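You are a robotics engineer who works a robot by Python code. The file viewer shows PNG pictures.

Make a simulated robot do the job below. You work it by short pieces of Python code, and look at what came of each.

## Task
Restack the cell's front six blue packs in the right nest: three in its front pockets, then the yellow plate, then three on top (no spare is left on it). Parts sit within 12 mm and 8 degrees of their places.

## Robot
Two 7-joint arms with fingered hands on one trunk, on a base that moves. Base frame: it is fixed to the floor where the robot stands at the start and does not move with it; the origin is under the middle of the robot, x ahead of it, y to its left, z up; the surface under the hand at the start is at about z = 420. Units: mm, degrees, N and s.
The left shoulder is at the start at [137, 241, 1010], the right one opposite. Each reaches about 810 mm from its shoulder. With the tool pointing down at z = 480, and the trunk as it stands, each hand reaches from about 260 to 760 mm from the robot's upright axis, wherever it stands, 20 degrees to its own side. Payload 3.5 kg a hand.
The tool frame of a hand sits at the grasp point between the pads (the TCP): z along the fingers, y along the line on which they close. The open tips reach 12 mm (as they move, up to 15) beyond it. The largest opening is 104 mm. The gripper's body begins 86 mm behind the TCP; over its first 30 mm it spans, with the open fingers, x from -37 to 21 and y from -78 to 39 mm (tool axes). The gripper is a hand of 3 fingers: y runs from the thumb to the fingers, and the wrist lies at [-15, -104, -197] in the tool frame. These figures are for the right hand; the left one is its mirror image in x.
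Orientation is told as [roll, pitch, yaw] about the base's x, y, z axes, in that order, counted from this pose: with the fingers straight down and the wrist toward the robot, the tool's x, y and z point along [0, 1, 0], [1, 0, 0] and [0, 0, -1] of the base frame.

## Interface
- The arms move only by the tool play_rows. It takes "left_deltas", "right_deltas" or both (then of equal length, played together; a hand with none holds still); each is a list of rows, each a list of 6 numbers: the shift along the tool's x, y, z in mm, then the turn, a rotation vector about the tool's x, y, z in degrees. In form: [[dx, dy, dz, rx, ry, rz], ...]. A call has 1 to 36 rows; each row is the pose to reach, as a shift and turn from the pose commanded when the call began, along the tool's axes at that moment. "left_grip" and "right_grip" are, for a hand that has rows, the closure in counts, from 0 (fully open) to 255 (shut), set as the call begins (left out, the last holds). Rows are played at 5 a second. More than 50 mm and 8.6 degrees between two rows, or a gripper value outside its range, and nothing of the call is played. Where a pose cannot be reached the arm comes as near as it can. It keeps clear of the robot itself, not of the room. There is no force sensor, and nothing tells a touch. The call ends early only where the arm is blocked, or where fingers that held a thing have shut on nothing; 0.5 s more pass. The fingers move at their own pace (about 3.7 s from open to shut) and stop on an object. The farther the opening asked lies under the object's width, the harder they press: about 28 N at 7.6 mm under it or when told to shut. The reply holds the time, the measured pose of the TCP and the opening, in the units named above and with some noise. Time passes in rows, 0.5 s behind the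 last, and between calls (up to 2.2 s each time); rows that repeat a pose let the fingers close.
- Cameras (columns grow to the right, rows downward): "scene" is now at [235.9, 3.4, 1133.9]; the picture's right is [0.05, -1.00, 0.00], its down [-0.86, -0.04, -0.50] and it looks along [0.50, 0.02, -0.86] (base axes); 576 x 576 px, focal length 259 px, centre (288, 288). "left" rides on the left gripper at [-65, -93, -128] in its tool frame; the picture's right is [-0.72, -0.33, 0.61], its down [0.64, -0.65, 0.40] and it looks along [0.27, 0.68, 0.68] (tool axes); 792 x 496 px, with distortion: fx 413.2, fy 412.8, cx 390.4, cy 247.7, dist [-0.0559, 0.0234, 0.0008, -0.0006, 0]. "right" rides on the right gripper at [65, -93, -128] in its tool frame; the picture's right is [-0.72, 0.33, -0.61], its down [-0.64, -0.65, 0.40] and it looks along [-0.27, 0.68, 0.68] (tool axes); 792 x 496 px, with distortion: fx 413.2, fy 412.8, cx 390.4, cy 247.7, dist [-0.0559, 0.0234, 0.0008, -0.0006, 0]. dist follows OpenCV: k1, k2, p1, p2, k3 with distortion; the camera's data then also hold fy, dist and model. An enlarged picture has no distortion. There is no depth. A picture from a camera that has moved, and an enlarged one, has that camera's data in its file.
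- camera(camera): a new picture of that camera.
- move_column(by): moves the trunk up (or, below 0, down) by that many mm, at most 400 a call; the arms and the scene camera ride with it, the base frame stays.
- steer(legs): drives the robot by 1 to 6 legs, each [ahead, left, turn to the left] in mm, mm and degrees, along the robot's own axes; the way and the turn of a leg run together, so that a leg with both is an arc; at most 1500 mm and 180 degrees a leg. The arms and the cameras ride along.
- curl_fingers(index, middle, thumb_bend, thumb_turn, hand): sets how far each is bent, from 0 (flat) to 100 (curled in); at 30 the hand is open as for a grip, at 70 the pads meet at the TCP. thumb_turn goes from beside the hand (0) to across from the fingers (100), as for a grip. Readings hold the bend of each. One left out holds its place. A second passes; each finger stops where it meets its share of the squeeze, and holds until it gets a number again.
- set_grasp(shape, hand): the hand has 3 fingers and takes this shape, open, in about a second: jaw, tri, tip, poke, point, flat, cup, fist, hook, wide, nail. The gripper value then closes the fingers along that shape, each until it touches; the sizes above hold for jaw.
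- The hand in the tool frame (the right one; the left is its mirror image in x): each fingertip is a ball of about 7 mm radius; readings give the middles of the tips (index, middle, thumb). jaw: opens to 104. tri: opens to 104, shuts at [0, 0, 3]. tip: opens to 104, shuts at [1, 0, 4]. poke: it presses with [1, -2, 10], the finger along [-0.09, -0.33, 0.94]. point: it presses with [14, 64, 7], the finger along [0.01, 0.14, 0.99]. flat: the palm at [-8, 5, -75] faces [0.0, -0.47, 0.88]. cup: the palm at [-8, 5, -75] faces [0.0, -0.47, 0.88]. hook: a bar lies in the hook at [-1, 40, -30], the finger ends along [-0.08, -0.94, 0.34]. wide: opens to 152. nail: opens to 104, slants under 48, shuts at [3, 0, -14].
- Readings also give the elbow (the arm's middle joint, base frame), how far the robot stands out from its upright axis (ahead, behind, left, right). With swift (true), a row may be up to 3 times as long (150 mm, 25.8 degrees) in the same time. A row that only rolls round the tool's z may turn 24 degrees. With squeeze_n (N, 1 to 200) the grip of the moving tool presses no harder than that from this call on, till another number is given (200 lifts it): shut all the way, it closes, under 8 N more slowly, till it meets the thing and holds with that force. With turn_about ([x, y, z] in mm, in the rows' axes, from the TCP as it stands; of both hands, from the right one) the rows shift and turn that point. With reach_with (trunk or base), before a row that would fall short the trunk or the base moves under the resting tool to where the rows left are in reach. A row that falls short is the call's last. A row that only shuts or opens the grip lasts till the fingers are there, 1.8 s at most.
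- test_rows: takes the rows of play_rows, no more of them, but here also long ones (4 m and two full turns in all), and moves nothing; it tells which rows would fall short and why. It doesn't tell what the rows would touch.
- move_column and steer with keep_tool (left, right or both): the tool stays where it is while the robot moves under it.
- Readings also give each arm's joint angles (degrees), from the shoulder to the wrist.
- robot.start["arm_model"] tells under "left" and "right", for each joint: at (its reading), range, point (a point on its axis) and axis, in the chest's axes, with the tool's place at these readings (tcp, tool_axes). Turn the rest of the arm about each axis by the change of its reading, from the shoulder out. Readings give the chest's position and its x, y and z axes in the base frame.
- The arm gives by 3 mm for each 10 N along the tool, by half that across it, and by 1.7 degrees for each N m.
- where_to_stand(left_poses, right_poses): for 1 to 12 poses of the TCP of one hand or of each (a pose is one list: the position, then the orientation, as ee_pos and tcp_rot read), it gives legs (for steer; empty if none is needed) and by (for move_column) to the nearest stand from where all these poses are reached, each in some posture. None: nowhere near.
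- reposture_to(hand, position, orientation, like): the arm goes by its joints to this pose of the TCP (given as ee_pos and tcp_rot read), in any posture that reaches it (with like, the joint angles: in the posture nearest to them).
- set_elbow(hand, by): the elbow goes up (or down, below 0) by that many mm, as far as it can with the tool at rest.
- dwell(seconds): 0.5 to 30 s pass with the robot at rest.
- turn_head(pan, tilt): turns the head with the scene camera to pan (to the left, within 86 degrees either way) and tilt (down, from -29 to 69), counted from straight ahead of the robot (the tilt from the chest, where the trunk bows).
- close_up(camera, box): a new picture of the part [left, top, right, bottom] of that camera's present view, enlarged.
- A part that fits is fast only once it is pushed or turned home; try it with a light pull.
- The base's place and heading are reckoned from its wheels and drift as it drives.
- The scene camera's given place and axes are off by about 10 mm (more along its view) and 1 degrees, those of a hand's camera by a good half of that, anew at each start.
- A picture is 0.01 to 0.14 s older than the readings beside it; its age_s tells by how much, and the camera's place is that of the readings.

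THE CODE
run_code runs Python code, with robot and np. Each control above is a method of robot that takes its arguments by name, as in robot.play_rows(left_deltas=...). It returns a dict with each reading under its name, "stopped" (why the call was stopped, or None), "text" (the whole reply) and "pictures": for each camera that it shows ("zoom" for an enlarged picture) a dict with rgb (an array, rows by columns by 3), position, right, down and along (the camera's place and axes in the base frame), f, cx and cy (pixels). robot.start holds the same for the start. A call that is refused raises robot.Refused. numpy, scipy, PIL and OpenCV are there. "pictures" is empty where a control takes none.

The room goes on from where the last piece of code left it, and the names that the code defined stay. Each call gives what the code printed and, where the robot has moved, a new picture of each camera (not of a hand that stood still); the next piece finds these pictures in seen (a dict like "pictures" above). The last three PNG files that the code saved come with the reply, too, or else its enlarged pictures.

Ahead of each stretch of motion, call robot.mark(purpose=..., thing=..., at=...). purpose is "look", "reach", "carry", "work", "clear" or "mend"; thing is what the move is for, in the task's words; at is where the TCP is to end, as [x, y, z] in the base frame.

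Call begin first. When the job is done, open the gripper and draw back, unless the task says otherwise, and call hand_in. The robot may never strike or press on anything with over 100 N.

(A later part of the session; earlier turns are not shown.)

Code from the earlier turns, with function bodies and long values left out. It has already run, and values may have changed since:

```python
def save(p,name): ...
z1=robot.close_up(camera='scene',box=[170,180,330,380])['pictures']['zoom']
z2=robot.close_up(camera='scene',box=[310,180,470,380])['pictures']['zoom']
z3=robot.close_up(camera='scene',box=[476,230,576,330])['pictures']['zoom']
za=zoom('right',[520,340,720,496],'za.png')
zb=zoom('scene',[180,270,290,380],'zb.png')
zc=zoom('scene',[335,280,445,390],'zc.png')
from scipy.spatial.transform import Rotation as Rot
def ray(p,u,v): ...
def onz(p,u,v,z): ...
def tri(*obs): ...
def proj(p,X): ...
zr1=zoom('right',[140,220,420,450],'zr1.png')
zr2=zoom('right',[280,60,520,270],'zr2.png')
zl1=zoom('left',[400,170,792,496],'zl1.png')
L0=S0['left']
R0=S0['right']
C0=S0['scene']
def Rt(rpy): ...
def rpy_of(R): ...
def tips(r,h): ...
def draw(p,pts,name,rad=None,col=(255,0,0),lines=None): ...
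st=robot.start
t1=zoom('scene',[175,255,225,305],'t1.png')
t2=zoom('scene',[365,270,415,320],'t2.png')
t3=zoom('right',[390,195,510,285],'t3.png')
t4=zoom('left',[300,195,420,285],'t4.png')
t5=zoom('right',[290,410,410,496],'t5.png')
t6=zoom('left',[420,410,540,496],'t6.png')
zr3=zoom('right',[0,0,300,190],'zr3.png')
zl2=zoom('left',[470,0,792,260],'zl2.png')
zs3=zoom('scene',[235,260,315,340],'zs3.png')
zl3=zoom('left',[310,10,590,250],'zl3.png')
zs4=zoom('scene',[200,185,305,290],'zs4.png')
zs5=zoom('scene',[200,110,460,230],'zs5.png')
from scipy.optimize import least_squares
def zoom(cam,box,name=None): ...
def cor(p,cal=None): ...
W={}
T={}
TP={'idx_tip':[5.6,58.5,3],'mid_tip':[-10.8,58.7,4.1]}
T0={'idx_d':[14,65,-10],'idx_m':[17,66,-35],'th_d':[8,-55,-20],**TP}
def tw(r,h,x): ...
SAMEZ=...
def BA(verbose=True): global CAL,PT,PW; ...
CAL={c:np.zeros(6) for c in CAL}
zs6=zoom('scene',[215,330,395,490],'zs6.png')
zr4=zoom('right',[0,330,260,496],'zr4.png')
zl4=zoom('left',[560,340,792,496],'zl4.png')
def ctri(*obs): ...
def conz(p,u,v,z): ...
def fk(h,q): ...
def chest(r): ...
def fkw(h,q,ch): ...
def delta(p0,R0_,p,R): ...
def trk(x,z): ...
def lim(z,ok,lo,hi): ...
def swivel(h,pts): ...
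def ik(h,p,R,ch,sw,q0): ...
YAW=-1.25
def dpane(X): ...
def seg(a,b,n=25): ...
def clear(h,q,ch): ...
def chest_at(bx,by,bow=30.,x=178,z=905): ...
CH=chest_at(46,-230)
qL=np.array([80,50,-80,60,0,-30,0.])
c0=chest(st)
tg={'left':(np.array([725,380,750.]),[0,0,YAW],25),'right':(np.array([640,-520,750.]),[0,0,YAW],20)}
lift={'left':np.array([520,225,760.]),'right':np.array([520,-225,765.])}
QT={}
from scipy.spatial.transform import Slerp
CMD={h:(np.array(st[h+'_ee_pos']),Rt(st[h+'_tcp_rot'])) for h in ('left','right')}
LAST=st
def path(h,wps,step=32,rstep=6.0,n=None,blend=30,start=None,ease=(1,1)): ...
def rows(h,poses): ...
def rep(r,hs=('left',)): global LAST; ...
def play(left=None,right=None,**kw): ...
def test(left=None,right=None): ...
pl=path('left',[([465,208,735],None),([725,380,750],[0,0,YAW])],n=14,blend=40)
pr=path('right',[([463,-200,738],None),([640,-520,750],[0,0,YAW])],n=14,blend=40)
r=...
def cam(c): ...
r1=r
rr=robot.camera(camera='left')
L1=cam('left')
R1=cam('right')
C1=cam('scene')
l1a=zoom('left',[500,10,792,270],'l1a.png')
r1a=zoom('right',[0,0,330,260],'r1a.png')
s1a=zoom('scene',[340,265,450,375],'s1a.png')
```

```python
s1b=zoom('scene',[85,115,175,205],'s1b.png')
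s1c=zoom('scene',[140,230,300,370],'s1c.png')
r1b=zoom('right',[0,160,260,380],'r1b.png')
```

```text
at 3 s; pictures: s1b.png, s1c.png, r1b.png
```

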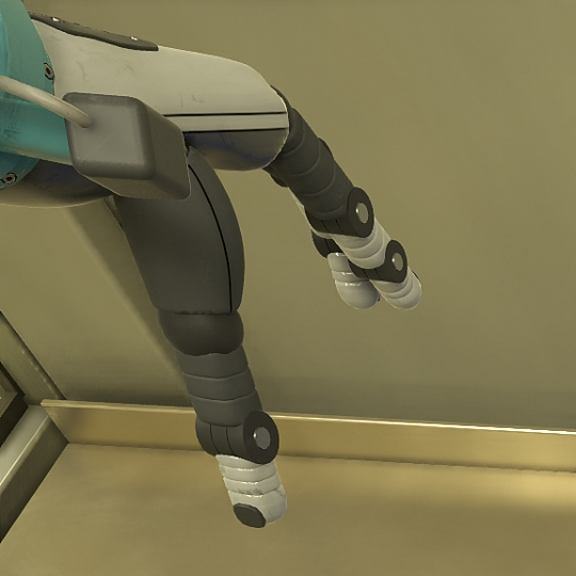

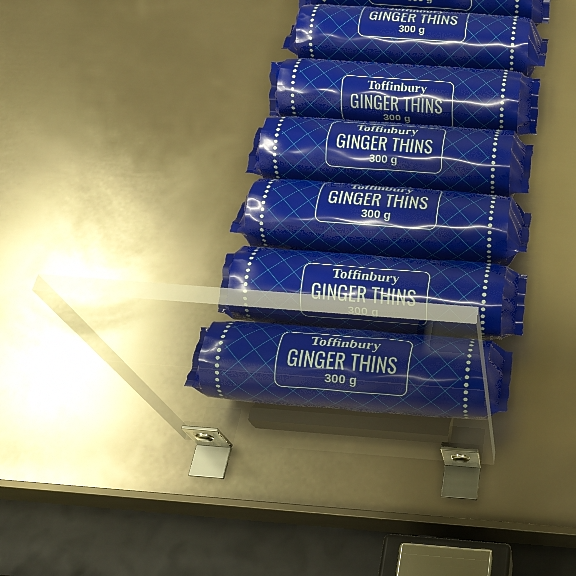

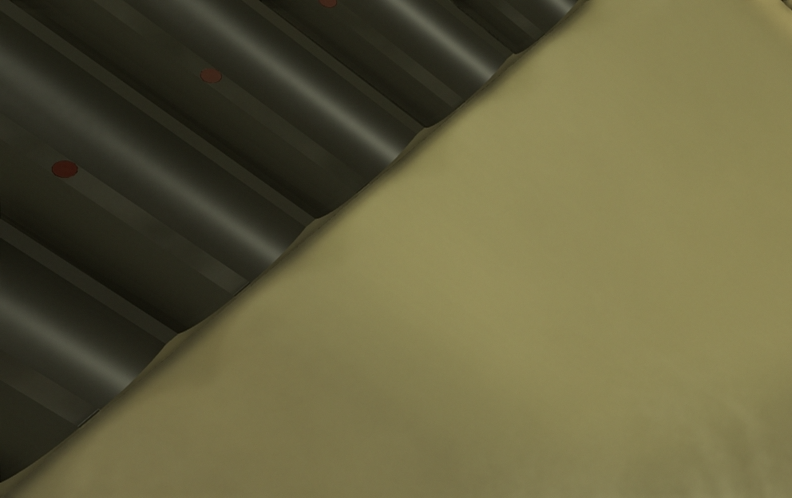

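```python
def add(n,*obs): W.setdefault(n,[]).extend(obs)
add('p8_0',(l1a,435,181));add('p7_G',(l1a,495,292));add('p7_S',(l1a,628,191));add('p6_0',(l1a,663,307))
add('p6_G',(l1a,571,337),(zs4,240,215),(zl3,265,243));add('p6_S',(l1a,727,226),(zs4,362,222),(zl3,347,159))
add('p7_0',(l1a,571,269),(zs4,304,188),(zl3,293,199))
add('dot8',(r1a,425,213));add('dot7',(r1a,358,256));add('dot6',(r1a,277,308),(z2,267,190));add('dot5',(r1a,178,371));add('dot4',(r1a,54,450),(s1a,245,73))
add('dot3',(s1a,257,170));add('dot1',(s1a,286,388),(zr1,507,409));add('dot2',(zr1,567,289))
add('Rfar_screw',(r1a,346,57));add('Rfar_screw2',(r1a,569,258),(z2,328,77));add('Rn_flt',(r1a,374,96))
add('Rb_screw2',(s1a,495,502),(zc,521,423))
add('Rfp_tr',(r1a,782,35),(zs5,539,231))
add('Lfp_tl',(l1a,58,69),(zs5,33,207))
add('rid7L',(r1a,297,131),(z2,199,114));add('rid6L',(r1a,210,171),(z2,202,155));add('rid5L',(r1a,101,219),(z2,205,198))
add('rid8R',(r1a,549,257),(z2,318,83));add('rid7R',(r1a,497,300),(z2,325,124));add('rid6R',(r1a,435,352),(z2,333,165));add('rid5R',(r1a,358,415),(z2,341,209))
add('rid4R',(r1b,313,219),(s1a,376,23));add('rid3R',(r1b,175,335),(s1a,393,117))
del W['dot2'],W['Rb_screw2']
T['idx_d'].append((s1b,398,262,r1,'left'));T['idx_m'].append((s1b,362,213,r1,'left'));T['th_d'].append((s1b,263,438,r1,'left'))
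T['idx_tip'].append((s1b,404,292,r1,'left'));T['mid_tip'].append((s1b,361,292,r1,'left'))
T['th_tip']=[(s1b,265,501,r1,'left')];TP['th_tip']=[0,-58.7,0.8];T0['th_tip']=TP['th_tip']
SAMEZ[1]=(['dot8','dot7','dot6','dot5','dot4','dot3','dot1'],0.4)
SAMEZ[3]=(['Rb_screw','Lb_screw','Rfar_screw','Rfar_screw2'],0.7)
SAMEZ[2]=(['Rp_tfl','Rp_tnl','Rfp_tr','Lfp_tl'],0.7)
BA()
```

```text
scene [-0.56, -0.27, -0.67, 1.16, 5.94, -6.08] [0.16, 0.11, 0.04, 1.2, 1.67, 1.42]
left [0.46, -0.08, -0.37, -4.29, 1.85, 8.54] [0.14, 0.12, 0.11, 0.84, 0.87, 1.33]
right [-0.16, -0.51, -0.31, -3.66, -0.14, -5.88] [0.11, 0.12, 0.06, 0.73, 0.71, 1.36]
Rb_nl [ 404.2 -165.8  419. ] [1.4 0.9 3.2]
Rb_nr [ 403.9 -193.1  419. ] [1.4 1.1 3.2]
Rb_screw [ 427.8 -179.4  445.4] [1.3 0.8 2.1]
Rp_tfl [ 441.7 -155.3  681.9] [1.3 0.8 1.7]
Rp_tnl [ 431.8 -154.6  682. ] [1.3 0.8 1.7]
Rp_bnl [ 433.2 -156.4  417.7] [2.5 1.4 8.5]
Rfar_screw [1000.6 -193.4  445.5] [2.1 1.1 1.9]
Rn_flt [ 994.6 -222.   441.2] [2.2 1.1 2.1]
dot8 [ 954.4 -299.   426. ] [1.9 1.1 1.4]
dot7 [ 887.4 -297.4  426. ] [1.7 1.  1.4]
dot5 [ 752.2 -294.1  426. ] [1.5 0.9 1.4]
dot4 [ 685.4 -292.4  426.1] [1.3 0.8 1.4]
dot3 [ 618.3 -290.6  426. ] [1.3 0.8 1.4]
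Lb_nr [409.9  54.  419. ] [1.4 0.7 3.1]
Lb_nl [410.6  81.7 418.9] [1.4 0.7 3.1]
Lb_screw [433.7  68.1 445.3] [1.2 0.7 2. ]
Lb2_nr [414.7 251.7 419. ] [1.4 1.4 3.2]
p1_0 [475.7 162.3 483.1] [2.7 1.2 6.2]
p1_G [489.2 197.5 487.6] [3.7 2.1 8. ]
p1_S [488.7 121.4 484.5] [2.4 0.8 4.8]
p2_G [550.3 191.2 480.2] [3.5 1.5 5.8]
p2_S [547.4 114.7 482.6] [2.8 0.8 4.4]
p3_0 [620.  156.6 485.5] [2.9 0.9 3.7]
p3_G [634.3 190.4 485.9] [3.2 1.1 3.9]
p4_0 [680.4 159.7 477.5] [3.1 0.9 3.6]
p4_G [692.1 193.7 485.9] [3.3 1.1 3.6]
p4_S [689.9 117.6 486. ] [2.9 0.8 3.2]
p6_0 [822.3 151.9 484.7] [1.5 0.7 1.6]
p7_G [884.1 185.2 484.3] [1.7 0.8 1.8]
p7_S [883.1 110.4 482.7] [1.6 0.8 1.7]
p8_0 [969.2 150.3 484.4] [1.9 0.9 2. ]
p2_fin_far [582.6  26.2 462.8] [1.4 0.6 1.9]
pl1 [ 653.5 -663.1  454.2] [2.3 3.3 2.9]
pl2 [ 653.7 -675.5  454.1] [2.3 3.3 2.9]
pl3 [ 654.  -743.4  454.1] [2.4 3.7 2.9]
pl4 [ 653.6 -727.9  454.1] [2.4 3.6 2.9]
pl5 [ 772.1 -730.4  454. ] [2.9 3.6 2.9]
pl6 [ 772.  -745.7  454.1] [2.9 3.7 2.9]
pl7 [ 770.8 -797.1  454.1] [2.8 4.  2.9]
pl8 [ 770.6 -813.2  454.1] [2.8 4.  2.9]
pl9 [ 770.1 -865.3  454.1] [2.8 4.3 2.9]
pl10 [ 769.8 -877.4  454.1] [2.8 4.4 2.9]
pl11 [ 650.7 -809.8  454.1] [2.3 4.  2.9]
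p3_S [633.  114.8 486.3] [1.6 0.7 1.9]
p2_fin_near [536.7  27.  446.8] [1.3 0.6 2. ]
p1_fin_far [516.7  33.2 457.7] [1.3 0.5 1.9]
p1_fin_near [468.1  34.1 457.3] [1.5 0.7 3.1]
p6_G [836.9 185.1 486. ] [1.5 0.8 1.7]
p6_S [832.5 110.4 489.1] [1.5 0.8 1.6]
p7_0 [873.8 152.3 472.7] [1.6 0.8 1.8]
dot6 [ 820.1 -295.7  426. ] [1.6 1.  1.4]
dot1 [ 484.  -287.9  426. ] [1.3 0.9 1.4]
Rfar_screw2 [ 998.3 -389.9  445.4] [2.3 1.2 2. ]
Rfp_tr [1005.2 -413.7  682.3] [3.1 0.9 1.7]
Lfp_tl [1021.   274.9  681.7] [3.1 0.9 1.7]
rid7L [ 926.1 -218.8  439. ] [2.4 1.3 2.6]
rid6L [ 858.8 -217.4  438.6] [2.1 1.3 2.5]
rid5L [ 790.7 -215.5  439.3] [1.8 1.2 2.4]
rid8R [ 992.2 -378.5  438.6] [3.2 1.2 3.3]
rid7R [ 924.4 -376.7  438.1] [2.8 1.1 3.2]
rid6R [ 856.3 -375.2  438.7] [2.4 1.1 3. ]
rid5R [ 787.5 -372.9  439.4] [2.  1.  2.8]
rid4R [ 718.5 -371.2  441. ] [1.6 0.9 2.2]
rid3R [ 651.3 -369.6  440.4] [1.4 0.8 2. ]
{'idx_d': array([ 14.6,  51.9, -14.1]), 'idx_m': array([ 16.4,  43.6, -37.5]), 'th_d': array([ 10.1, -54.4, -20.7]), 'idx_tip': array([ 6. , 58.7,  2.8]), 'mid_tip': array([-11.3,  58.9,   3.8]), 'th_tip': array([  0.2, -58.9,   1.3])}
cost 39.76174675316696 []
at 3 s; pictures: none, as the robot has not moved
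```

```python
YAW=-1.35
ex=np.array([np.cos(np.radians(YAW)),np.sin(np.radians(YAW)),0]);ey=np.array([-ex[1],ex[0],0])
print('L pane',conz(s1c,478,309,682),conz(s1c,477,324,682),conz(s1c,40,274,682),conz(s1c,32,289,682),'R pane',conz(C1,506,323,682),conz(C1,509,328,682))
for name,p,rp in [('wait',[690,-750,640],[0,0,YAW]),('plate',[712,-770,440],[0,0,YAW]),('lift',[690,-740,580],[0,0,10]),('mid',[620,-520,580],[0,0,50]),('over',[560,-289,570],[0,0,90]),('place',[551,-289,492],[0,0,90])]:
    for sw in (-20,0,20,40):
        q,e,es=ik('right',np.array(p,float),Rt(rp),CH,sw,qL)
        print(name,sw,q.round(),round(e,1),round(es),fkw('right',q,CH)[2][3].round(),list(clear('right',q,CH).values()))
```

```text
L pane [445.1  43.5 682. ] [436.2  43.2 682. ] [452.1 286.2 682. ] [442.7 287.6 682. ] R pane [ 435.6 -397.1  682. ] [ 425.8 -399.1  682. ]
wait -20 [ 51.  70. -13.  89.  68. -62.   5.] 0.0 0 [ 308. -751.  802.] [232, 327, 348, 356, 287, 369]
wait 0 [ 83.  81. -58.  89.  79. -48.  10.] 0.0 0 [ 307. -765.  864.] [237, 349, 348, 356, 287, 369]
wait 20 [ 158.   78. -147.   89.   91.  -34.   12.] 0.0 0 [ 320. -762.  925.] [237, 357, 348, 356, 287, 369]
wait 40 [ 158.   77. -147.   89.   91.  -34.   12.] 0.2 -20 [ 320. -761.  926.] [237, 357, 348, 356, 287, 370]
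plate -20 [ 58.  51. -29.  53.  72. -38. -20.] 0.0 0 [ 358. -696.  729.] [196, 245, 344, 354, 300, 398]
plate 0 [ 68.  57. -55.  53.  87. -29. -17.] 0.0 0 [ 366. -711.  760.] [206, 264, 344, 354, 300, 398]
plate 20 [ 83.  60. -87.  53. 107. -20. -19.] 0.0 0 [ 383. -718.  791.] [212, 276, 344, 354, 300, 398]
plate 40 [  99.   58. -119.   53.  144.  -12.  -39.] 0.0 0 [ 405. -713.  818.] [214, 281, 344, 354, 300, 398]
lift -20 [ 49.  65. -15.  82.  74. -56. -14.] 0.0 0 [ 312. -741.  777.] [226, 309, 340, 348, 278, 371]
lift 0 [ 69.  76. -49.  82.  87. -43. -11.] 0.0 0 [ 316. -757.  833.] [235, 335, 340, 348, 278, 371]
lift 20 [ 124.   77. -119.   82.  103.  -29.  -13.] 0.0 0 [ 333. -759.  888.] [237, 344, 340, 348, 278, 371]
lift 40 [ 144.   72. -147.   82.  117.  -22.  -19.] 0.1 -9 [ 348. -753.  917.] [237, 346, 340, 348, 278, 371]
mid -20 [ 48.  62. -24. 112.  77. -62. -22.] 0.0 0 [ 313. -731.  758.] [221, 203, 191, 166, 126, 192]
mid 0 [ 77.  74. -63. 112.  85. -45. -18.] 0.0 0 [ 330. -753.  830.] [233, 204, 191, 166, 126, 192]
mid 20 [ 133.   72. -129.  112.   95.  -28.  -18.] 0.0 0 [ 358. -750.  903.] [237, 204, 191, 166, 126, 192]
mid 40 [ 146.   66. -147.  112.  103.  -20.  -21.] 0.1 -11 [ 373. -741.  933.] [237, 204, 191, 166, 126, 192]
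over -20 [ 83.  40. -70. 114.  77. -62. -25.] 0.0 0 [ 446. -642.  752.] [159, 97, 105, 81, 32, 108]
over 0 [104.  41. -96. 114.  85. -45. -22.] 0.0 0 [ 476. -649.  825.] [187, 114, 105, 81, 32, 108]
over 20 [ 124.   36. -120.  114.   96.  -27.  -22.] 0.0 0 [ 499. -629.  897.] [207, 118, 105, 81, 32, 108]
over 40 [ 138.   26. -140.  114.  122.  -11.  -39.] 0.0 0 [ 514. -586.  961.] [220, 118, 105, 81, 32, 108]
place -20 [ 75.  38. -74. 107.  72. -54. -32.] 0.0 0 [ 427. -634.  720.] [148, 62, 72, 72, 16, 99]
place 0 [ 95.  39. -99. 107.  79. -38. -26.] 0.0 0 [ 468. -638.  783.] [167, 75, 72, 72, 16, 99]
place 20 [ 113.   33. -122.  107.   86.  -22.  -22.] 0.0 0 [ 502. -617.  846.] [183, 83, 72, 72, 16, 99]
place 40 [ 126.   23. -141.  107.  103.   -5.  -27.] 0.0 0 [ 527. -572.  901.] [194, 85, 72, 72, 16, 99]
at 3 s; pictures: none, as the robot has not moved
```

```python
robot.mark(purpose='reach',thing='blue pack',at=[725,380,750])
r=robot.set_elbow(hand='left',by=190);rep(r,['left']);print(r['text'][:300])
robot.mark(purpose='reach',thing='yellow plate',at=[640,-520,750])
r=robot.set_elbow(hand='right',by=115);rep(r,['right']);print(r['text'][:300])
```

```text
t 6.2 stopped None chest [117.4, -1.0, 1015.3] base [-4.2, 1.2, -0.1]
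left [723.2, 378.4, 749.6] [0.1, 0.0, -1.2] err [-1.8 -1.6 -0.4] w 103.6 bend [30.0, 30.0, 30.0, 97.0] tips [[-5.6, 57.4, 3.3], [11.2, 59.0, 4.0], [0.1, -58.7, 0.8]]
   q [116.5, 48.4, -116.4, 69.0, 86.4, -37.9, 26.1] elbow [355.9, 447.5, 1027.0] sw 20 {'upper': 332, 'fore': 282, 'wrist': 272, 'hand': 264, 'cam': 238, 'thumb': 225}
time_s: 6.2
left_ee_pos: [723.2, 378.4, 749.6]
left_tcp_rot: [0.1, 0.0, -1.2]
left_width: 103.6
left_shape: jaw
left_bend: [30.0, 30.0, 30.0, 97.0]
left_fingertips: [[-5.6, 57.4, 3.3], [11.2, 59.0, 4.0], [0.1, -58.7, 0.8]]
left_joint angles: [116.5, 48.4, -116.4, 69.0, 86.4, -37.9, 26.1]
left_elbow:
t 8.1 stopped None chest [117.4, -1.1, 1015.8] base [-4.2, 1.2, -0.1]
right [639.4, -519.7, 750.7] [0.1, 0.2, -1.2] err [-0.6  0.3  0.7] w 103.6 bend [30.0, 30.0, 30.0, 97.0] tips [[5.6, 58.5, 2.6], [-10.4, 58.5, 4.2], [0.4, -58.5, 2.3]]
   q [78.0, 69.0, -57.9, 73.7, 76.8, -52.9, 3.8] elbow [259.0, -512.3, 958.3] sw -8 {'upper': 286, 'fore': 247, 'wrist': 249, 'hand': 221, 'cam': 206, 'thumb': 175}
time_s: 8.1
left_ee_pos: [723.4, 378.2, 749.1]
left_tcp_rot: [0.1, 0.1, -1.2]
left_width: 103.6
left_shape: jaw
left_bend: [30.0, 30.0, 30.0, 97.0]
left_fingertips: [[-5.6, 57.4, 3.3], [11.2, 59.0, 4.0], [0.1, -58.7, 0.8]]
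left_joint angles: [117.2, 48.0, -117.9, 68.9, 87.3, -37.1, 26.1]
left_elbow:
at 8 s; pictures: scene
```

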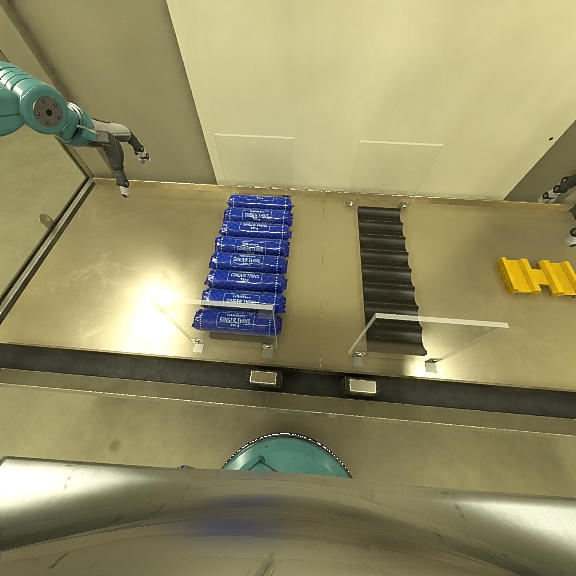

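```python
robot.mark(purpose='reach',thing='blue pack',at=[775,150,750])
r=robot.steer(legs=[[50,-230,0]]);rep(r,['left','right']);print(r['text'][-400:])
r2=r
L2=cam('left');R2=cam('right');C2=cam('scene')
l2a=zoom('left',[290,100,690,496],'l2a.png')
s2a=zoom('scene',[110,190,270,370],'s2a.png')
s2b=zoom('scene',[230,200,410,390],'s2b.png')
s2c=zoom('scene',[410,245,520,335])
```

```text
t 10.1 stopped None chest [168.5, -219.4, 1016.9] base [52.9, -220.2, 0.0]
left [772.9, 157.8, 749.8] [0.1, 0.1, -1.2] err [  47.9 -222.2   -0.2] w 103.6 bend [30.0, 30.0, 30.0, 97.0] tips [[-5.6, 57.4, 3.3], [11.2, 59.0, 4.0], [0.1, -58.7, 0.8]]
   q [117.2, 48.0, -117.9, 68.9, 87.3, -37.2, 26.1] elbow [405.1, 227.0, 1030.5] sw 21 {'upper': 299, 'fore': 279, 'wrist': 289, 'hand': 293, 'cam': 277, 'thumb': 262}
right [689.7, -740.8, 751.0] [0.1, 0.2, -1.2] err [  49.7 -220.8    1. ] w 103.6 bend [30.0, 30.0, 30.0, 97.0] tips [[5.6, 58.5, 2.6], [-10.4, 58.5, 4.2], [0.4, -58.5, 2.3]]
   q [77.9, 68.9, -57.8, 73.7, 76.9, -52.9, 3.7] elbow [305.2, -735.8, 954.0] sw -9 {'upper': 342, 'fore': 386, 'wrist': 395, 'hand': 387, 'cam': 331, 'thumb': 366}
 -58.5, 2.3]]
right_joint angles: [77.9, 68.9, -57.8, 73.7, 76.9, -52.9, 3.7]
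right_elbow: [305.2, -735.8, 954.0]
trunk travel left (down, up): [-111.0, 643.0]
robot x, y, heading: [52.9, -220.2, 0.0]
stands out: [800.0, 240.0, 519.0, 593.0]
chest position: [168.5, -219.4, 1016.9]
chest axes: [[0.9453, -0.0006, -0.3262], [0.0007, 1.0, 0.0002], [0.3262, -0.0004, 0.9453]]
head pan, tilt: [2.6, 59.7]
at 10 s; pictures: scene, right, left, l2a.png, s2a.png, s2b.png
```

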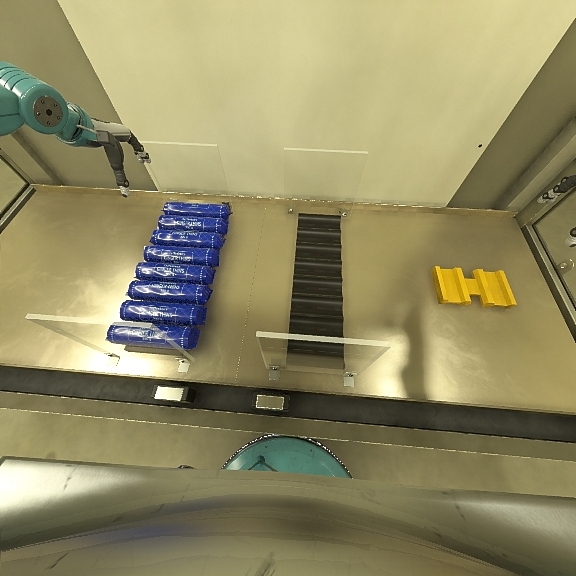

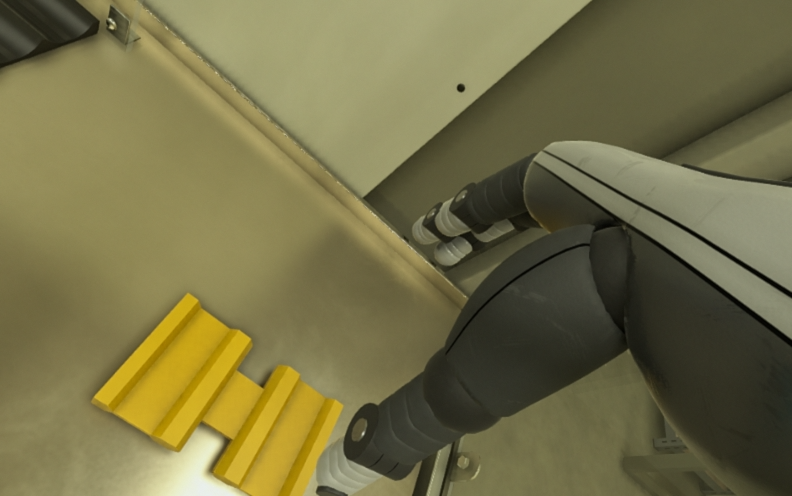

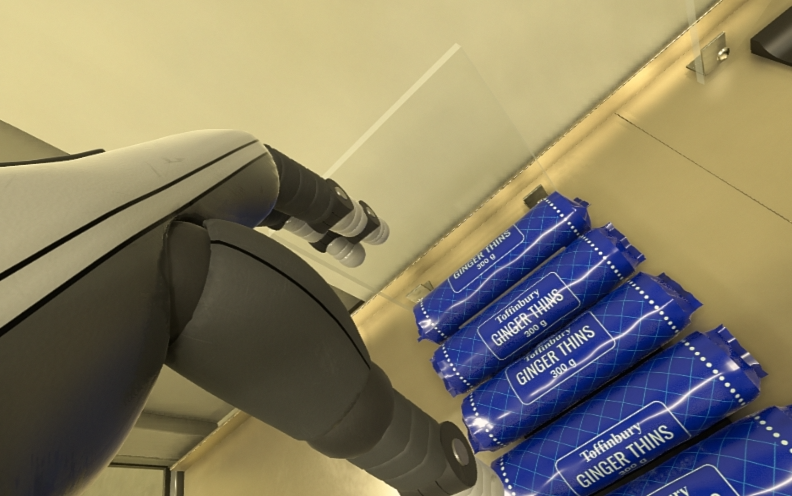

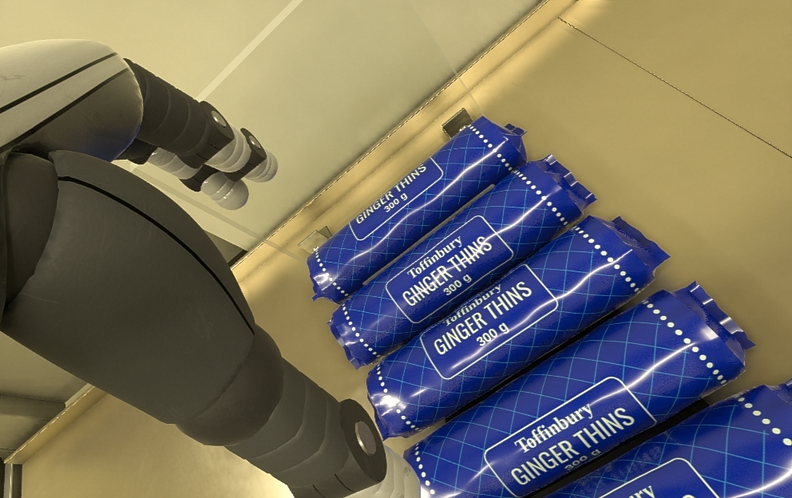

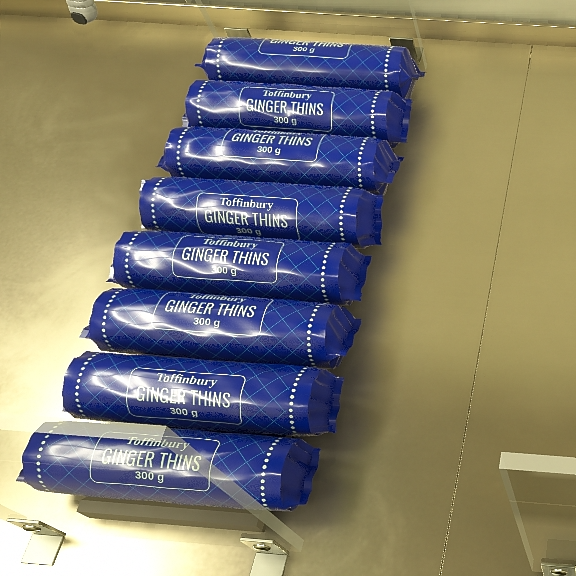

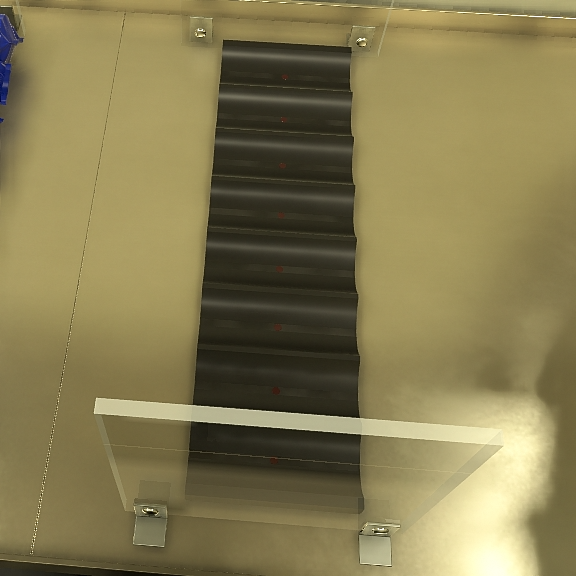

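```python
r2a=zoom('right',[70,280,370,496],'r2a.png')
l2b=zoom('left',[430,220,730,480],'l2b.png')
save(s2c,'s2c.png')
robot.mark(purpose='reach',thing='blue pack',at=[773,158,645])
r=robot.move_column(by=-105);rep(r,['left','right']);print(r['text'][-330:])
r3=r
L3=cam('left');R3=cam('right');C3=cam('scene')
```

```text
t 12.0 stopped None chest [218.5, -220.0, 912.5] base [46.3, -222.3, 0.1]
left [773.8, 157.9, 646.8] [0.1, 0.0, -1.2] err [  48.8 -222.1 -103.2] w 103.6 bend [30.0, 30.0, 30.0, 97.0] tips [[-5.6, 57.4, 3.3], [11.2, 59.0, 4.0], [0.1, -58.7, 0.8]]
   q [88.0, 56.8, -57.4, 85.5, 58.7, -61.5, 25.2] elbow [403.4, 259.0, 825.8] sw -16 {'upper': 98, 'fore': 99, 'wrist': 217, 'hand': 227, 'cam': 218, 'thumb': 254}
right [690.2, -740.4, 646.6] [0.1, 0.0, -1.3] err [  50.2 -220.4 -103.4] w 103.6 bend [30.0, 30.0, 30.0, 97.0] tips [[5.6, 58.5, 2.6], [-10.4, 58.5, 4.2], [0.4, -58.5, 2.3]]
   q [56.3, 73.0, -24.1, 87.2, 71.0, -57.9, 6.4] elbow [306.3, -744.1, 828.4] sw -14 {'upper': 239, 'fore': 330, 'wrist': 343, 'hand': 350, 'cam': 282, 'thumb': 361}
, -57.9, 6.4]
right_elbow: [306.3, -744.1, 828.4]
trunk travel left (down, up): [-6.0, 748.0]
robot x, y, heading: [46.3, -222.3, 0.1]
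stands out: [800.0, 240.0, 551.0, 601.0]
chest position: [218.5, -220.0, 912.5]
chest axes: [[0.8856, -0.0005, -0.4645], [0.0006, 1.0, 0.0], [0.4645, -0.0003, 0.8856]]
head pan, tilt: [2.6, 59.7]
at 12 s; pictures: scene, right, left, r2a.png, l2b.png, s2c.png
```

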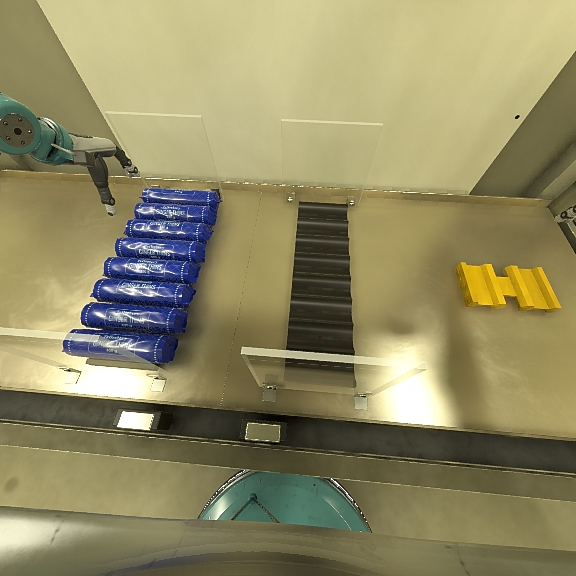

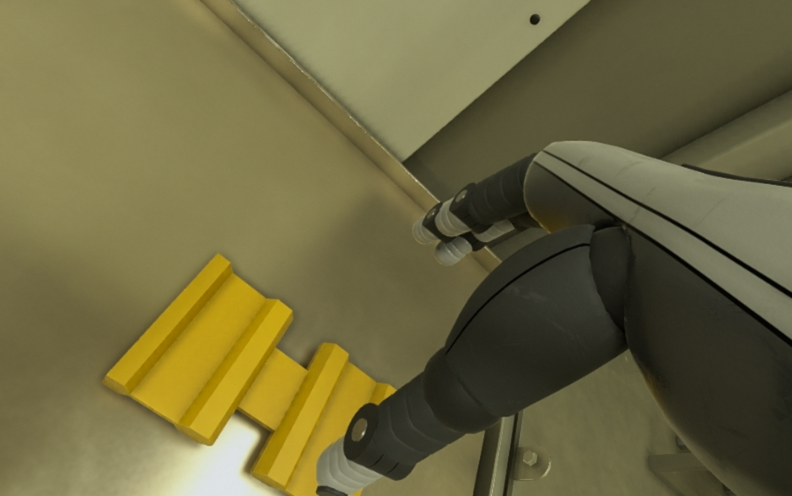

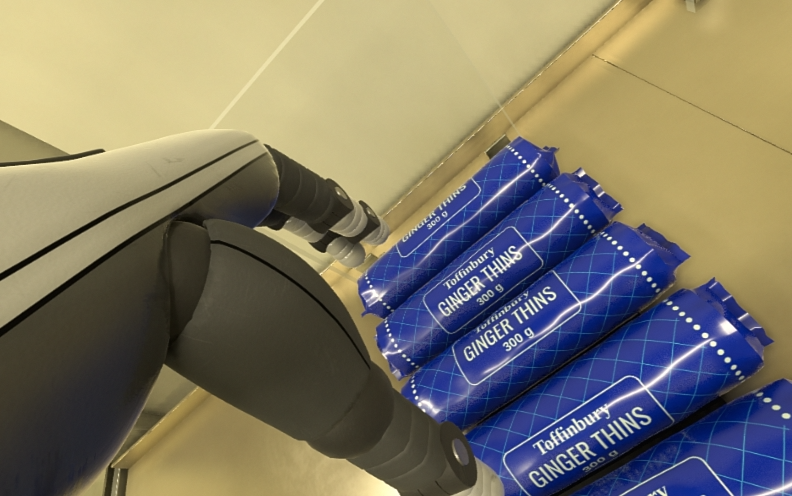

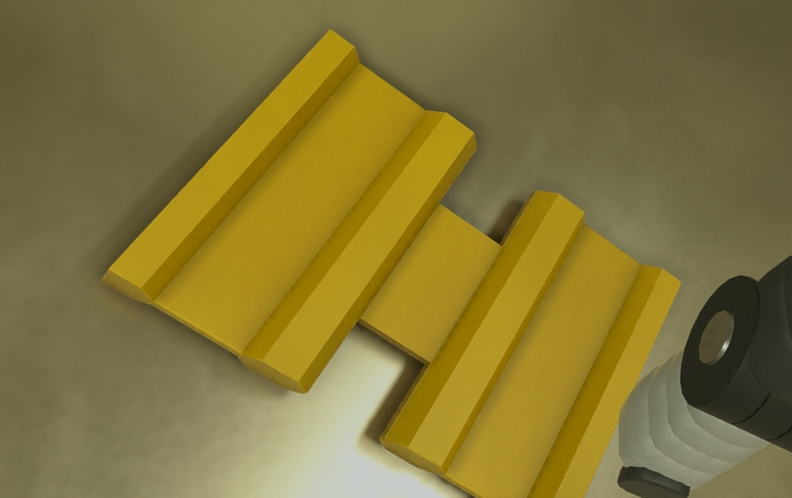

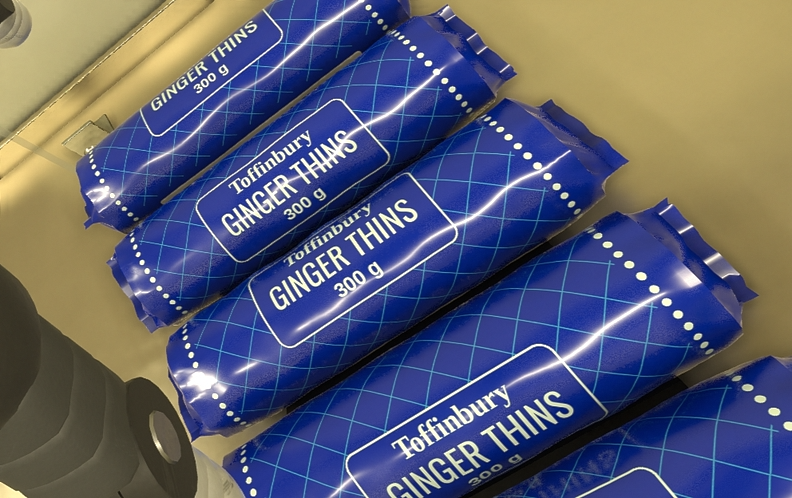

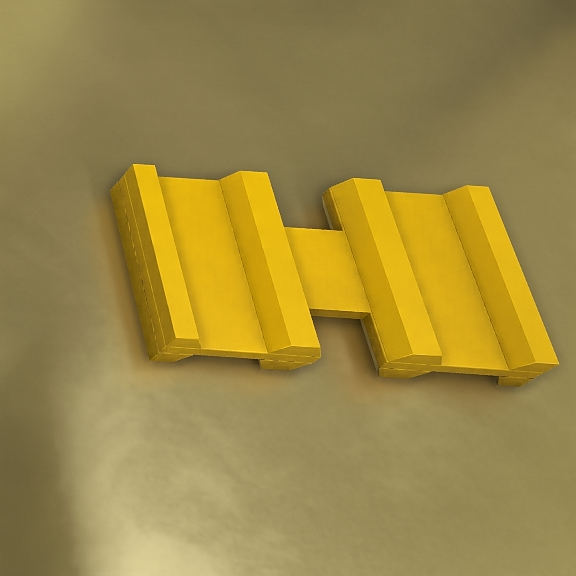

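```python
l3a=zoom('left',[380,200,720,460],'l3a.png')
l3b=zoom('left',[450,270,792,496],'l3b.png')
s3a=zoom('scene',[50,185,250,395],'s3a.png')
s3b=zoom('scene',[230,220,430,420])
r3a=zoom('right',[90,245,410,496])
```

```text
at 12 s; pictures: l3a.png, l3b.png, s3a.png
```

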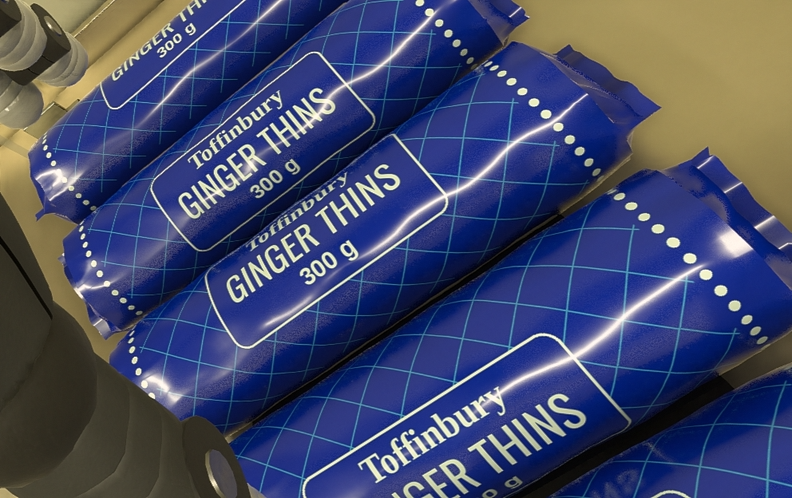

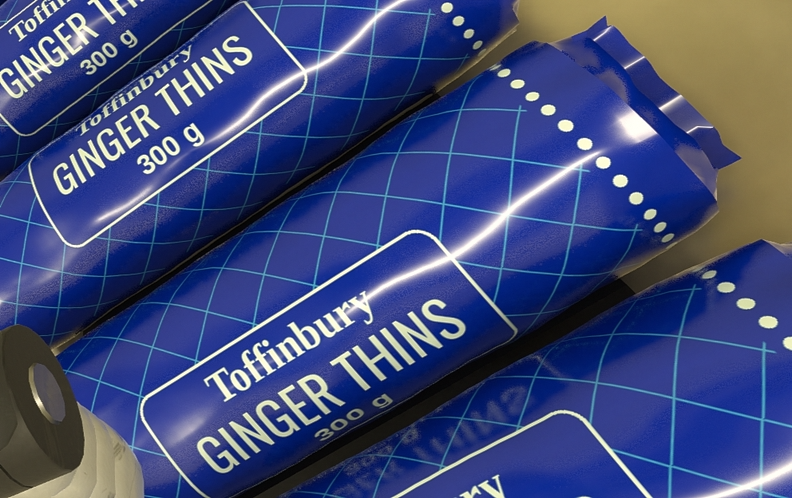

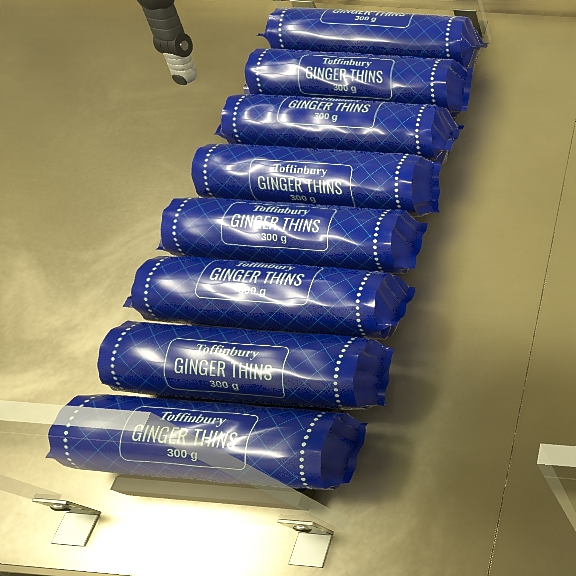

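```python
save(s3b,'s3b.png');save(r3a,'r3a.png')
```

```text
at 12 s; pictures: s3b.png, r3a.png
```

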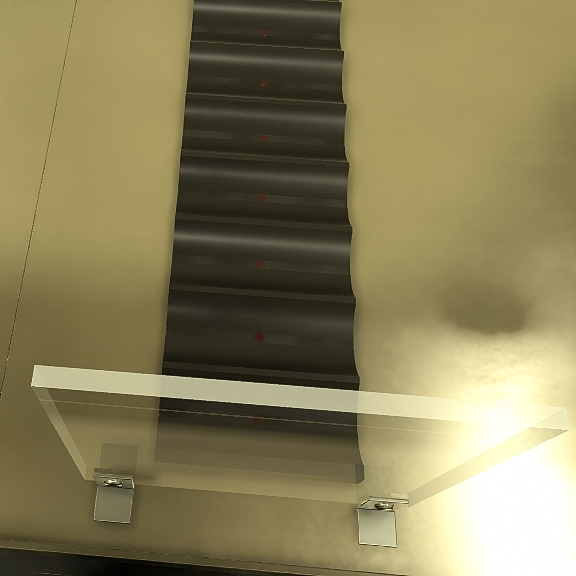

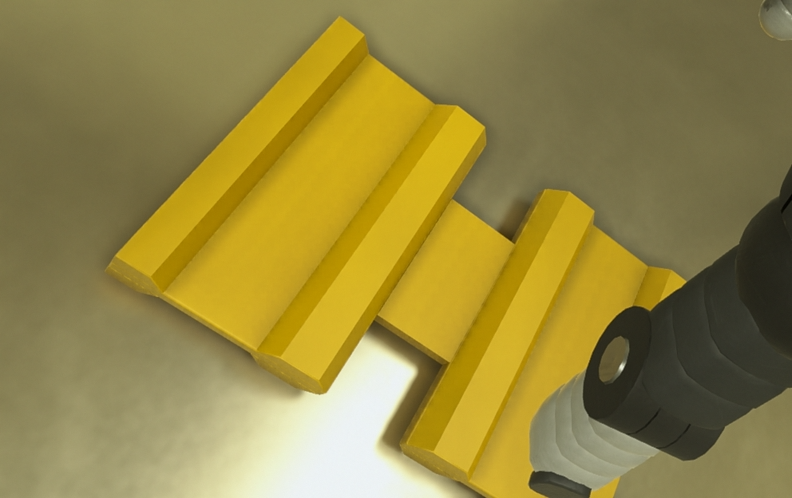

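```python
for p in (z1,z2,z3,zb,zc,t1,t2,zs3,zs4,zs5,C0,za,zr1,zr2,zr3,t3,t5,R0,zl1,zl2,zl3,t4,t6,L0,zs6,zr4,zl4,L1,R1,C1,l1a,r1a,s1a,s1b,s1c,r1b): p['ep']=0
CAL['ep']=np.zeros(3)
def cor(p,cal=None,ep=True):
    cal=cal or CAL;c=cal[p['cam']]
    A=np.stack([p['right'],p['down'],p['along']],1)
    q=dict(p); pos=np.array(p['position'])+A@c[3:]
    A2=A@Rot.from_rotvec(np.radians(c[:3])).as_matrix()
    if ep and p.get('ep',1)==0:
        e=cal['ep'];Rz=Rot.from_euler('z',e[2],degrees=True).as_matrix();pos=Rz@pos+[e[0],e[1],0];A2=Rz@A2
    q['position']=pos;q['right'],q['down'],q['along']=A2.T
    return q
def BA(verbose=True):
    global CAL,PW,PT
    wn=list(W);tn=list(T);cams=['scene','left','right']
    x0=np.concatenate([CAL[c] for c in cams]+[CAL['ep']]+[ctri(*W[n])[0] for n in wn]+[np.array(PT.get(n,T0[n]),float) for n in tn])
    def unpack(x):
        cal={c:x[6*i:6*i+6] for i,c in enumerate(cams)};cal['ep']=x[18:21]
        P=x[21:].reshape(-1,3)
        return cal,dict(zip(wn,P[:len(wn)])),dict(zip(tn,P[len(wn):]))
    G={}
    for i,n in enumerate(wn):
        for p,u,v in W[n]: G.setdefault(id(p),[p,[],[]]);G[id(p)][1].append(i);G[id(p)][2].append((u,v))
    def res(x,lab=False):
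        cal,pw,pt=unpack(x);P=x[21:].reshape(-1,3);r=[];L=[]
        for p,ii,uv in G.values():
            q=cor(p,cal);X=P[ii];d=(X-q['position'])@q['along'];s=np.hypot(1.2,0.45*p['f']/d)
            e=(proj(q,X)-uv)/s[:,None]
            if lab:
                for i,ee in zip(ii,e): r.append(ee);L.append((wn[i],p['cam'],p.get('ep',1)))
            else: r.append(e.ravel())
        cache={}
        for n in tn:
            for p,u,v,rd,h in T[n]:
                if id(p) not in cache: cache[id(p)]=cor(p,cal,False)
                q=cache[id(p)];X=tw(rd,h,pt[n]);d=(X-q['position'])@q['along']
                r.append((proj(q,X)[0]-[u,v])/np.hypot(1.2,0.7*p['f']/d));L.append((n,p['cam']))
            if n in TP: r.append((pt[n]-TP[n])/0.7);L.append((n,'prior'))
        for names,s in SAMEZ:
            z=np.array([pw[n][2] for n in names]);r.append((z-z.mean())/s);L.append((names[0],'z'))
        for c in cams:
            k=1 if c=='scene' else 0.6
            r.append(cal[c]/(k*np.array([.8,.8,.8,7,7,10])));L.append((c,'prior'))
        r.append(cal['ep']/[5,5,.5]);L.append('ep')
        if lab: return list(zip(L,r))
        return np.concatenate(r)
    s=least_squares(res,x0,loss='soft_l1',f_scale=2,x_scale='jac',max_nfev=15)
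    CAL,PW,PT=unpack(s.x)
    cov=np.linalg.inv(s.jac.T@s.jac);sd=np.sqrt(np.diag(cov))
    for i,c in enumerate(cams+['ep']): print(c,np.round(CAL[c],2).tolist(),np.round(sd[6*i:6*i+len(CAL[c])],2).tolist())
    if verbose:
        print('; '.join(f'{n} {PW[n]}' for i,n in enumerate(wn)))
        print(PT)
    print('cost',s.cost,[(l,r) for l,r in res(s.x,True) if np.abs(r).max()>2.5])
add('p8_0',(l2b,209,78),(l3a,172,44));add('p7_G',(l2b,232,224),(l3a,190,206));add('p7_S',(l2b,345,141),(l3a,322,101));add('p7_0',(l2b,300,207),(l3a,270,184))
add('p6_0',(l2b,354,283),(l3a,322,268),(s2a,266,150),(s3a,322,116));add('p6_G',(l2b,281,298),(l3a,238,289),(s2a,236,137));add('p6_S',(l2b,406,212),(l3a,387,178),(s2a,308,141))
add('p5_G',(l3b,218,458),(zs4,212,344),(s2a,208,215),(s3a,262,182));add('p5_S',(l3b,444,319),(l2b,558,407),(l3a,566,413),(zs4,338,351),(s2a,282,219),(s3a,339,187))
add('p3_0',(s2a,203,321));add('p2_G',(s2a,141,395),(s3a,180,367));add('p2_S',(s2a,225,400),(s3a,267,373));add('p1_G',(s2a,107,458),(s3a,138,433));add('p1_0',(s2a,145,476),(s3a,178,454));add('p4_G',(s2a,186,256));add('p4_0',(s3a,270,237))
add('dot8',(s2b,284,78));add('dot7',(s2b,283,120),(s3b,265,33));add('dot6',(s2b,282,166),(s3b,264,83));add('dot5',(s2b,281,215),(s3b,263,138));add('dot4',(s2b,279,269),(s3b,262,198));add('dot3',(s2b,278,327),(s3b,260,264));add('dot2',(s2b,276,391),(s3b,259,338),(zr1,567,289));add('dot1',(s2b,274,460),(s3b,257,420))
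add('Rfar_screw',(s2b,200,32),(L2,724,54),(R2,111,24));add('Rfar_screw2',(s2b,362,41))
add('Rp_tfl',(s2b,96,398),(s3b,34,365));add('Rp_tnl',(s2b,94,413),(s3b,31,386));add('Rp_tfr',(s2b,500,431),(s3b,563,409));add('Rp_tnr',(s2b,503,446),(s3b,568,430))
add('Rb_nl',(s2b,133,544),(s3b,94,520));add('Rb_nr',(s2b,164,546),(s3b,130,523));add('Rb_screw',(s2b,150,511))
add('Lb_nl',(s3a,289,564));add('Lb_nr',(s3a,323,567));add('Lb2_nr',(s3a,83,546))
add('Lp_tfr',(s2a,167,428),(s1c,478,309),(zs3,271,325));add('Lp_tnr',(s2a,162,444),(s1c,477,324),(zs3,269,359))
add('pl1',(r2a,110,269),(r3a,116,256),(s2c,174,337));add('pl2',(r2a,141,288),(r3a,152,278),(s2c,198,339));add('pl3',(r2a,299,382),(r3a,319,380),(s2c,320,348));add('pl4',(r2a,261,359),(r3a,277,355),(s2c,291,346))
add('pl5',(r2a,444,112),(r3a,456,106),(s2c,241,171));add('pl6',(r2a,473,133),(r3a,485,127),(s2c,267,172));add('pl7',(r2a,557,193),(r3a,569,191),(s2c,354,178));add('pl8',(r2a,583,212),(r3a,594,210),(s2c,380,180))
add('pl9',(r2a,662,268),(r3a,671,269),(s2c,468,185));add('pl10',(r2a,680,282),(s2c,489,187));add('pl11',(r2a,441,467),(r3a,468,471),(s2c,441,356))
add('pl12',(r2a,331,30),(r3a,339,16),(s2c,134,164),(z3,149,157));add('pl13',(r2a,355,47),(r3a,364,36),(s2c,154,165),(z3,171,158))
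add('wFL',(r2a,441,205),(r3a,454,200));add('wFR',(r2a,502,247),(r3a,514,245),(s2c,343,231),(z3,379,229));add('wNL',(r2a,359,319),(r3a,377,316));add('wNR',(r2a,429,362),(r3a,447,361),(s2c,371,313),(z3,420,315))
SAMEZ[1]=([f'dot{i}' for i in range(1,9)],0.3)
SAMEZ[2]=(['Rp_tfl','Rp_tnl','Rfp_tr','Lfp_tl','Rp_tfr','Rp_tnr','Lp_tfr','Lp_tnr'],0.5)
SAMEZ[4]=([f'pl{i}' for i in range(1,14)],0.4)
SAMEZ.append((['wFL','wFR','wNL','wNR'],0.3))
BA()
```

```text
scene [-0.55, -0.27, -0.7, 1.71, 6.21, -6.72] [0.07, 0.05, 0.03, 0.6, 0.92, 1.0]
left [0.45, -0.05, -0.43, -3.92, 1.14, 7.2] [0.09, 0.09, 0.07, 0.64, 0.73, 1.12]
right [-0.16, -0.51, -0.3, -3.48, -0.33, -7.58] [0.07, 0.05, 0.04, 0.51, 0.55, 1.08]
ep [0.01, 1.5, 0.13] [0.23, 0.47, 0.03]
Rb_nl [ 402.6 -162.1  427.4]; Rb_nr [ 402.3 -189.   427.5]; Rb_screw [ 428.6 -177.5  442. ]; Rp_tfl [ 440.7 -152.3  684.4]; Rp_tnl [ 430.9 -151.8  684.3]; Rp_bnl [ 432.7 -153.9  418.9]; Rfar_screw [1007.3 -191.   441.8]; Rn_flt [ 994.1 -217.9  442.7]; dot8 [ 952.5 -294.7  428.5]; dot7 [ 885.8 -293.1  428.5]; dot5 [ 751.5 -290.2  428.4]; dot4 [ 684.6 -288.8  428.5]; dot3 [ 617.4 -287.   428.6]; Lb_nr [408.   56.  427.1]; Lb_nl [408.5  83.3 427.1]; Lb_screw [434.1  69.  442. ]; Lb2_nr [411.8 250.6 427.6]; p1_0 [474.1 163.3 486.6]; p1_G [487.5 198.5 489.9]; p1_S [487.4 122.9 486.5]; p2_G [545.8 191.4 486.3]; p2_S [543.4 116.2 489.2]; p3_0 [617.5 158.2 488.6]; p3_G [633.1 192.3 486.9]; p4_0 [675.6 161.3 483. ]; p4_G [686.8 194.7 490.9]; p4_S [688.8 119.7 487.2]; p6_0 [820.  154.5 486.9]; p7_G [881.6 188.2 486.6]; p7_S [881.3 113.3 484.5]; p8_0 [967.6 152.7 485.3]; p2_fin_far [580.5  28.5 466. ]; pl1 [ 655.2 -660.3  455.3]; pl2 [ 655.  -673.   455.2]; pl3 [ 654.  -739.7  455.5]; pl4 [ 653.9 -723.1  455.8]; pl5 [ 772.3 -725.9  455.7]; pl6 [ 772.5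 -742.   455.5]; pl7 [ 771.3 -792.8  455.7]; pl8 [ 771.  -808.7  455.7]; pl9 [ 770.2 -860.   455.8]; pl10 [ 769.8 -872.4  455.7]; pl11 [ 652.3 -806.5  455.5]; p3_S [630.3 116.9 489.4]; p2_fin_near [534.7  29.2 450.3]; p1_fin_far [514.8  35.4 461.1]; p1_fin_near [467.   35.8 459.7]; p6_G [833.8 187.9 488.6]; p6_S [831.1 113.2 490.7]; p7_0 [872.1 154.9 474.1]; dot6 [ 819.  -291.7  428.5]; dot1 [ 483.4 -284.3  428.2]; Rfar_screw2 [1003.1 -386.   442.1]; Rfp_tr [1003.4 -409.5  684.4]; Lfp_tl [1016.9  278.   684.2]; rid7L [ 925.  -215.1  441.1]; rid6L [ 857.8 -213.9  440.7]; rid5L [ 789.8 -212.2  441.6]; rid8R [ 991.9 -374.4  440.2]; rid7R [ 923.9 -372.8  439.9]; rid6R [ 855.9 -371.4  440.5]; rid5R [ 787.1 -369.3  441.3]; rid4R [ 718.2 -367.8  443. ]; rid3R [ 651.  -366.3  442.5]; p5_G [738.5 192.1 482.5]; p5_S [738.2 118.4 481.5]; dot2 [ 550.2 -285.1  429.1]; Rp_tfr [ 434.9 -393.8  684.3]; Rp_tnr [ 425.7 -394.2  684.3]; Lp_tfr [444.5  45.3 684.2]; Lp_tnr [434.8  45.  684.2]; pl12 [ 774.  -662.8  455.5]; pl13 [ 774.  -675.4  455.4]; wFL [ 740.7 -750.2  444.8]; wFR [ 739.9 -784.6  444.8]; wNL [ 684.5 -748.   444.8]; wNR [ 684.  -782.9  444.9]
{'idx_d': array([ 14.9,  51.6, -14.6]), 'idx_m': array([ 16.4,  43.3, -37.9]), 'th_d': array([ 10.4, -54.8, -20.9]), 'idx_tip': array([ 6. , 58.6,  2.8]), 'mid_tip': array([-11.2,  58.8,   3.7]), 'th_tip': array([  0.2, -58.9,   1.2])}
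cost 598.5346218522657 [(('Rfar_screw', 'right', 0), array([5.8, 3.8])), (('Rfar_screw', 'left', 1), array([-2.9,  0.8])), (('Rfar_screw', 'right', 1), array([-122. , -107.1]))]
at 12 s; pictures: none, as the robot has not moved
```

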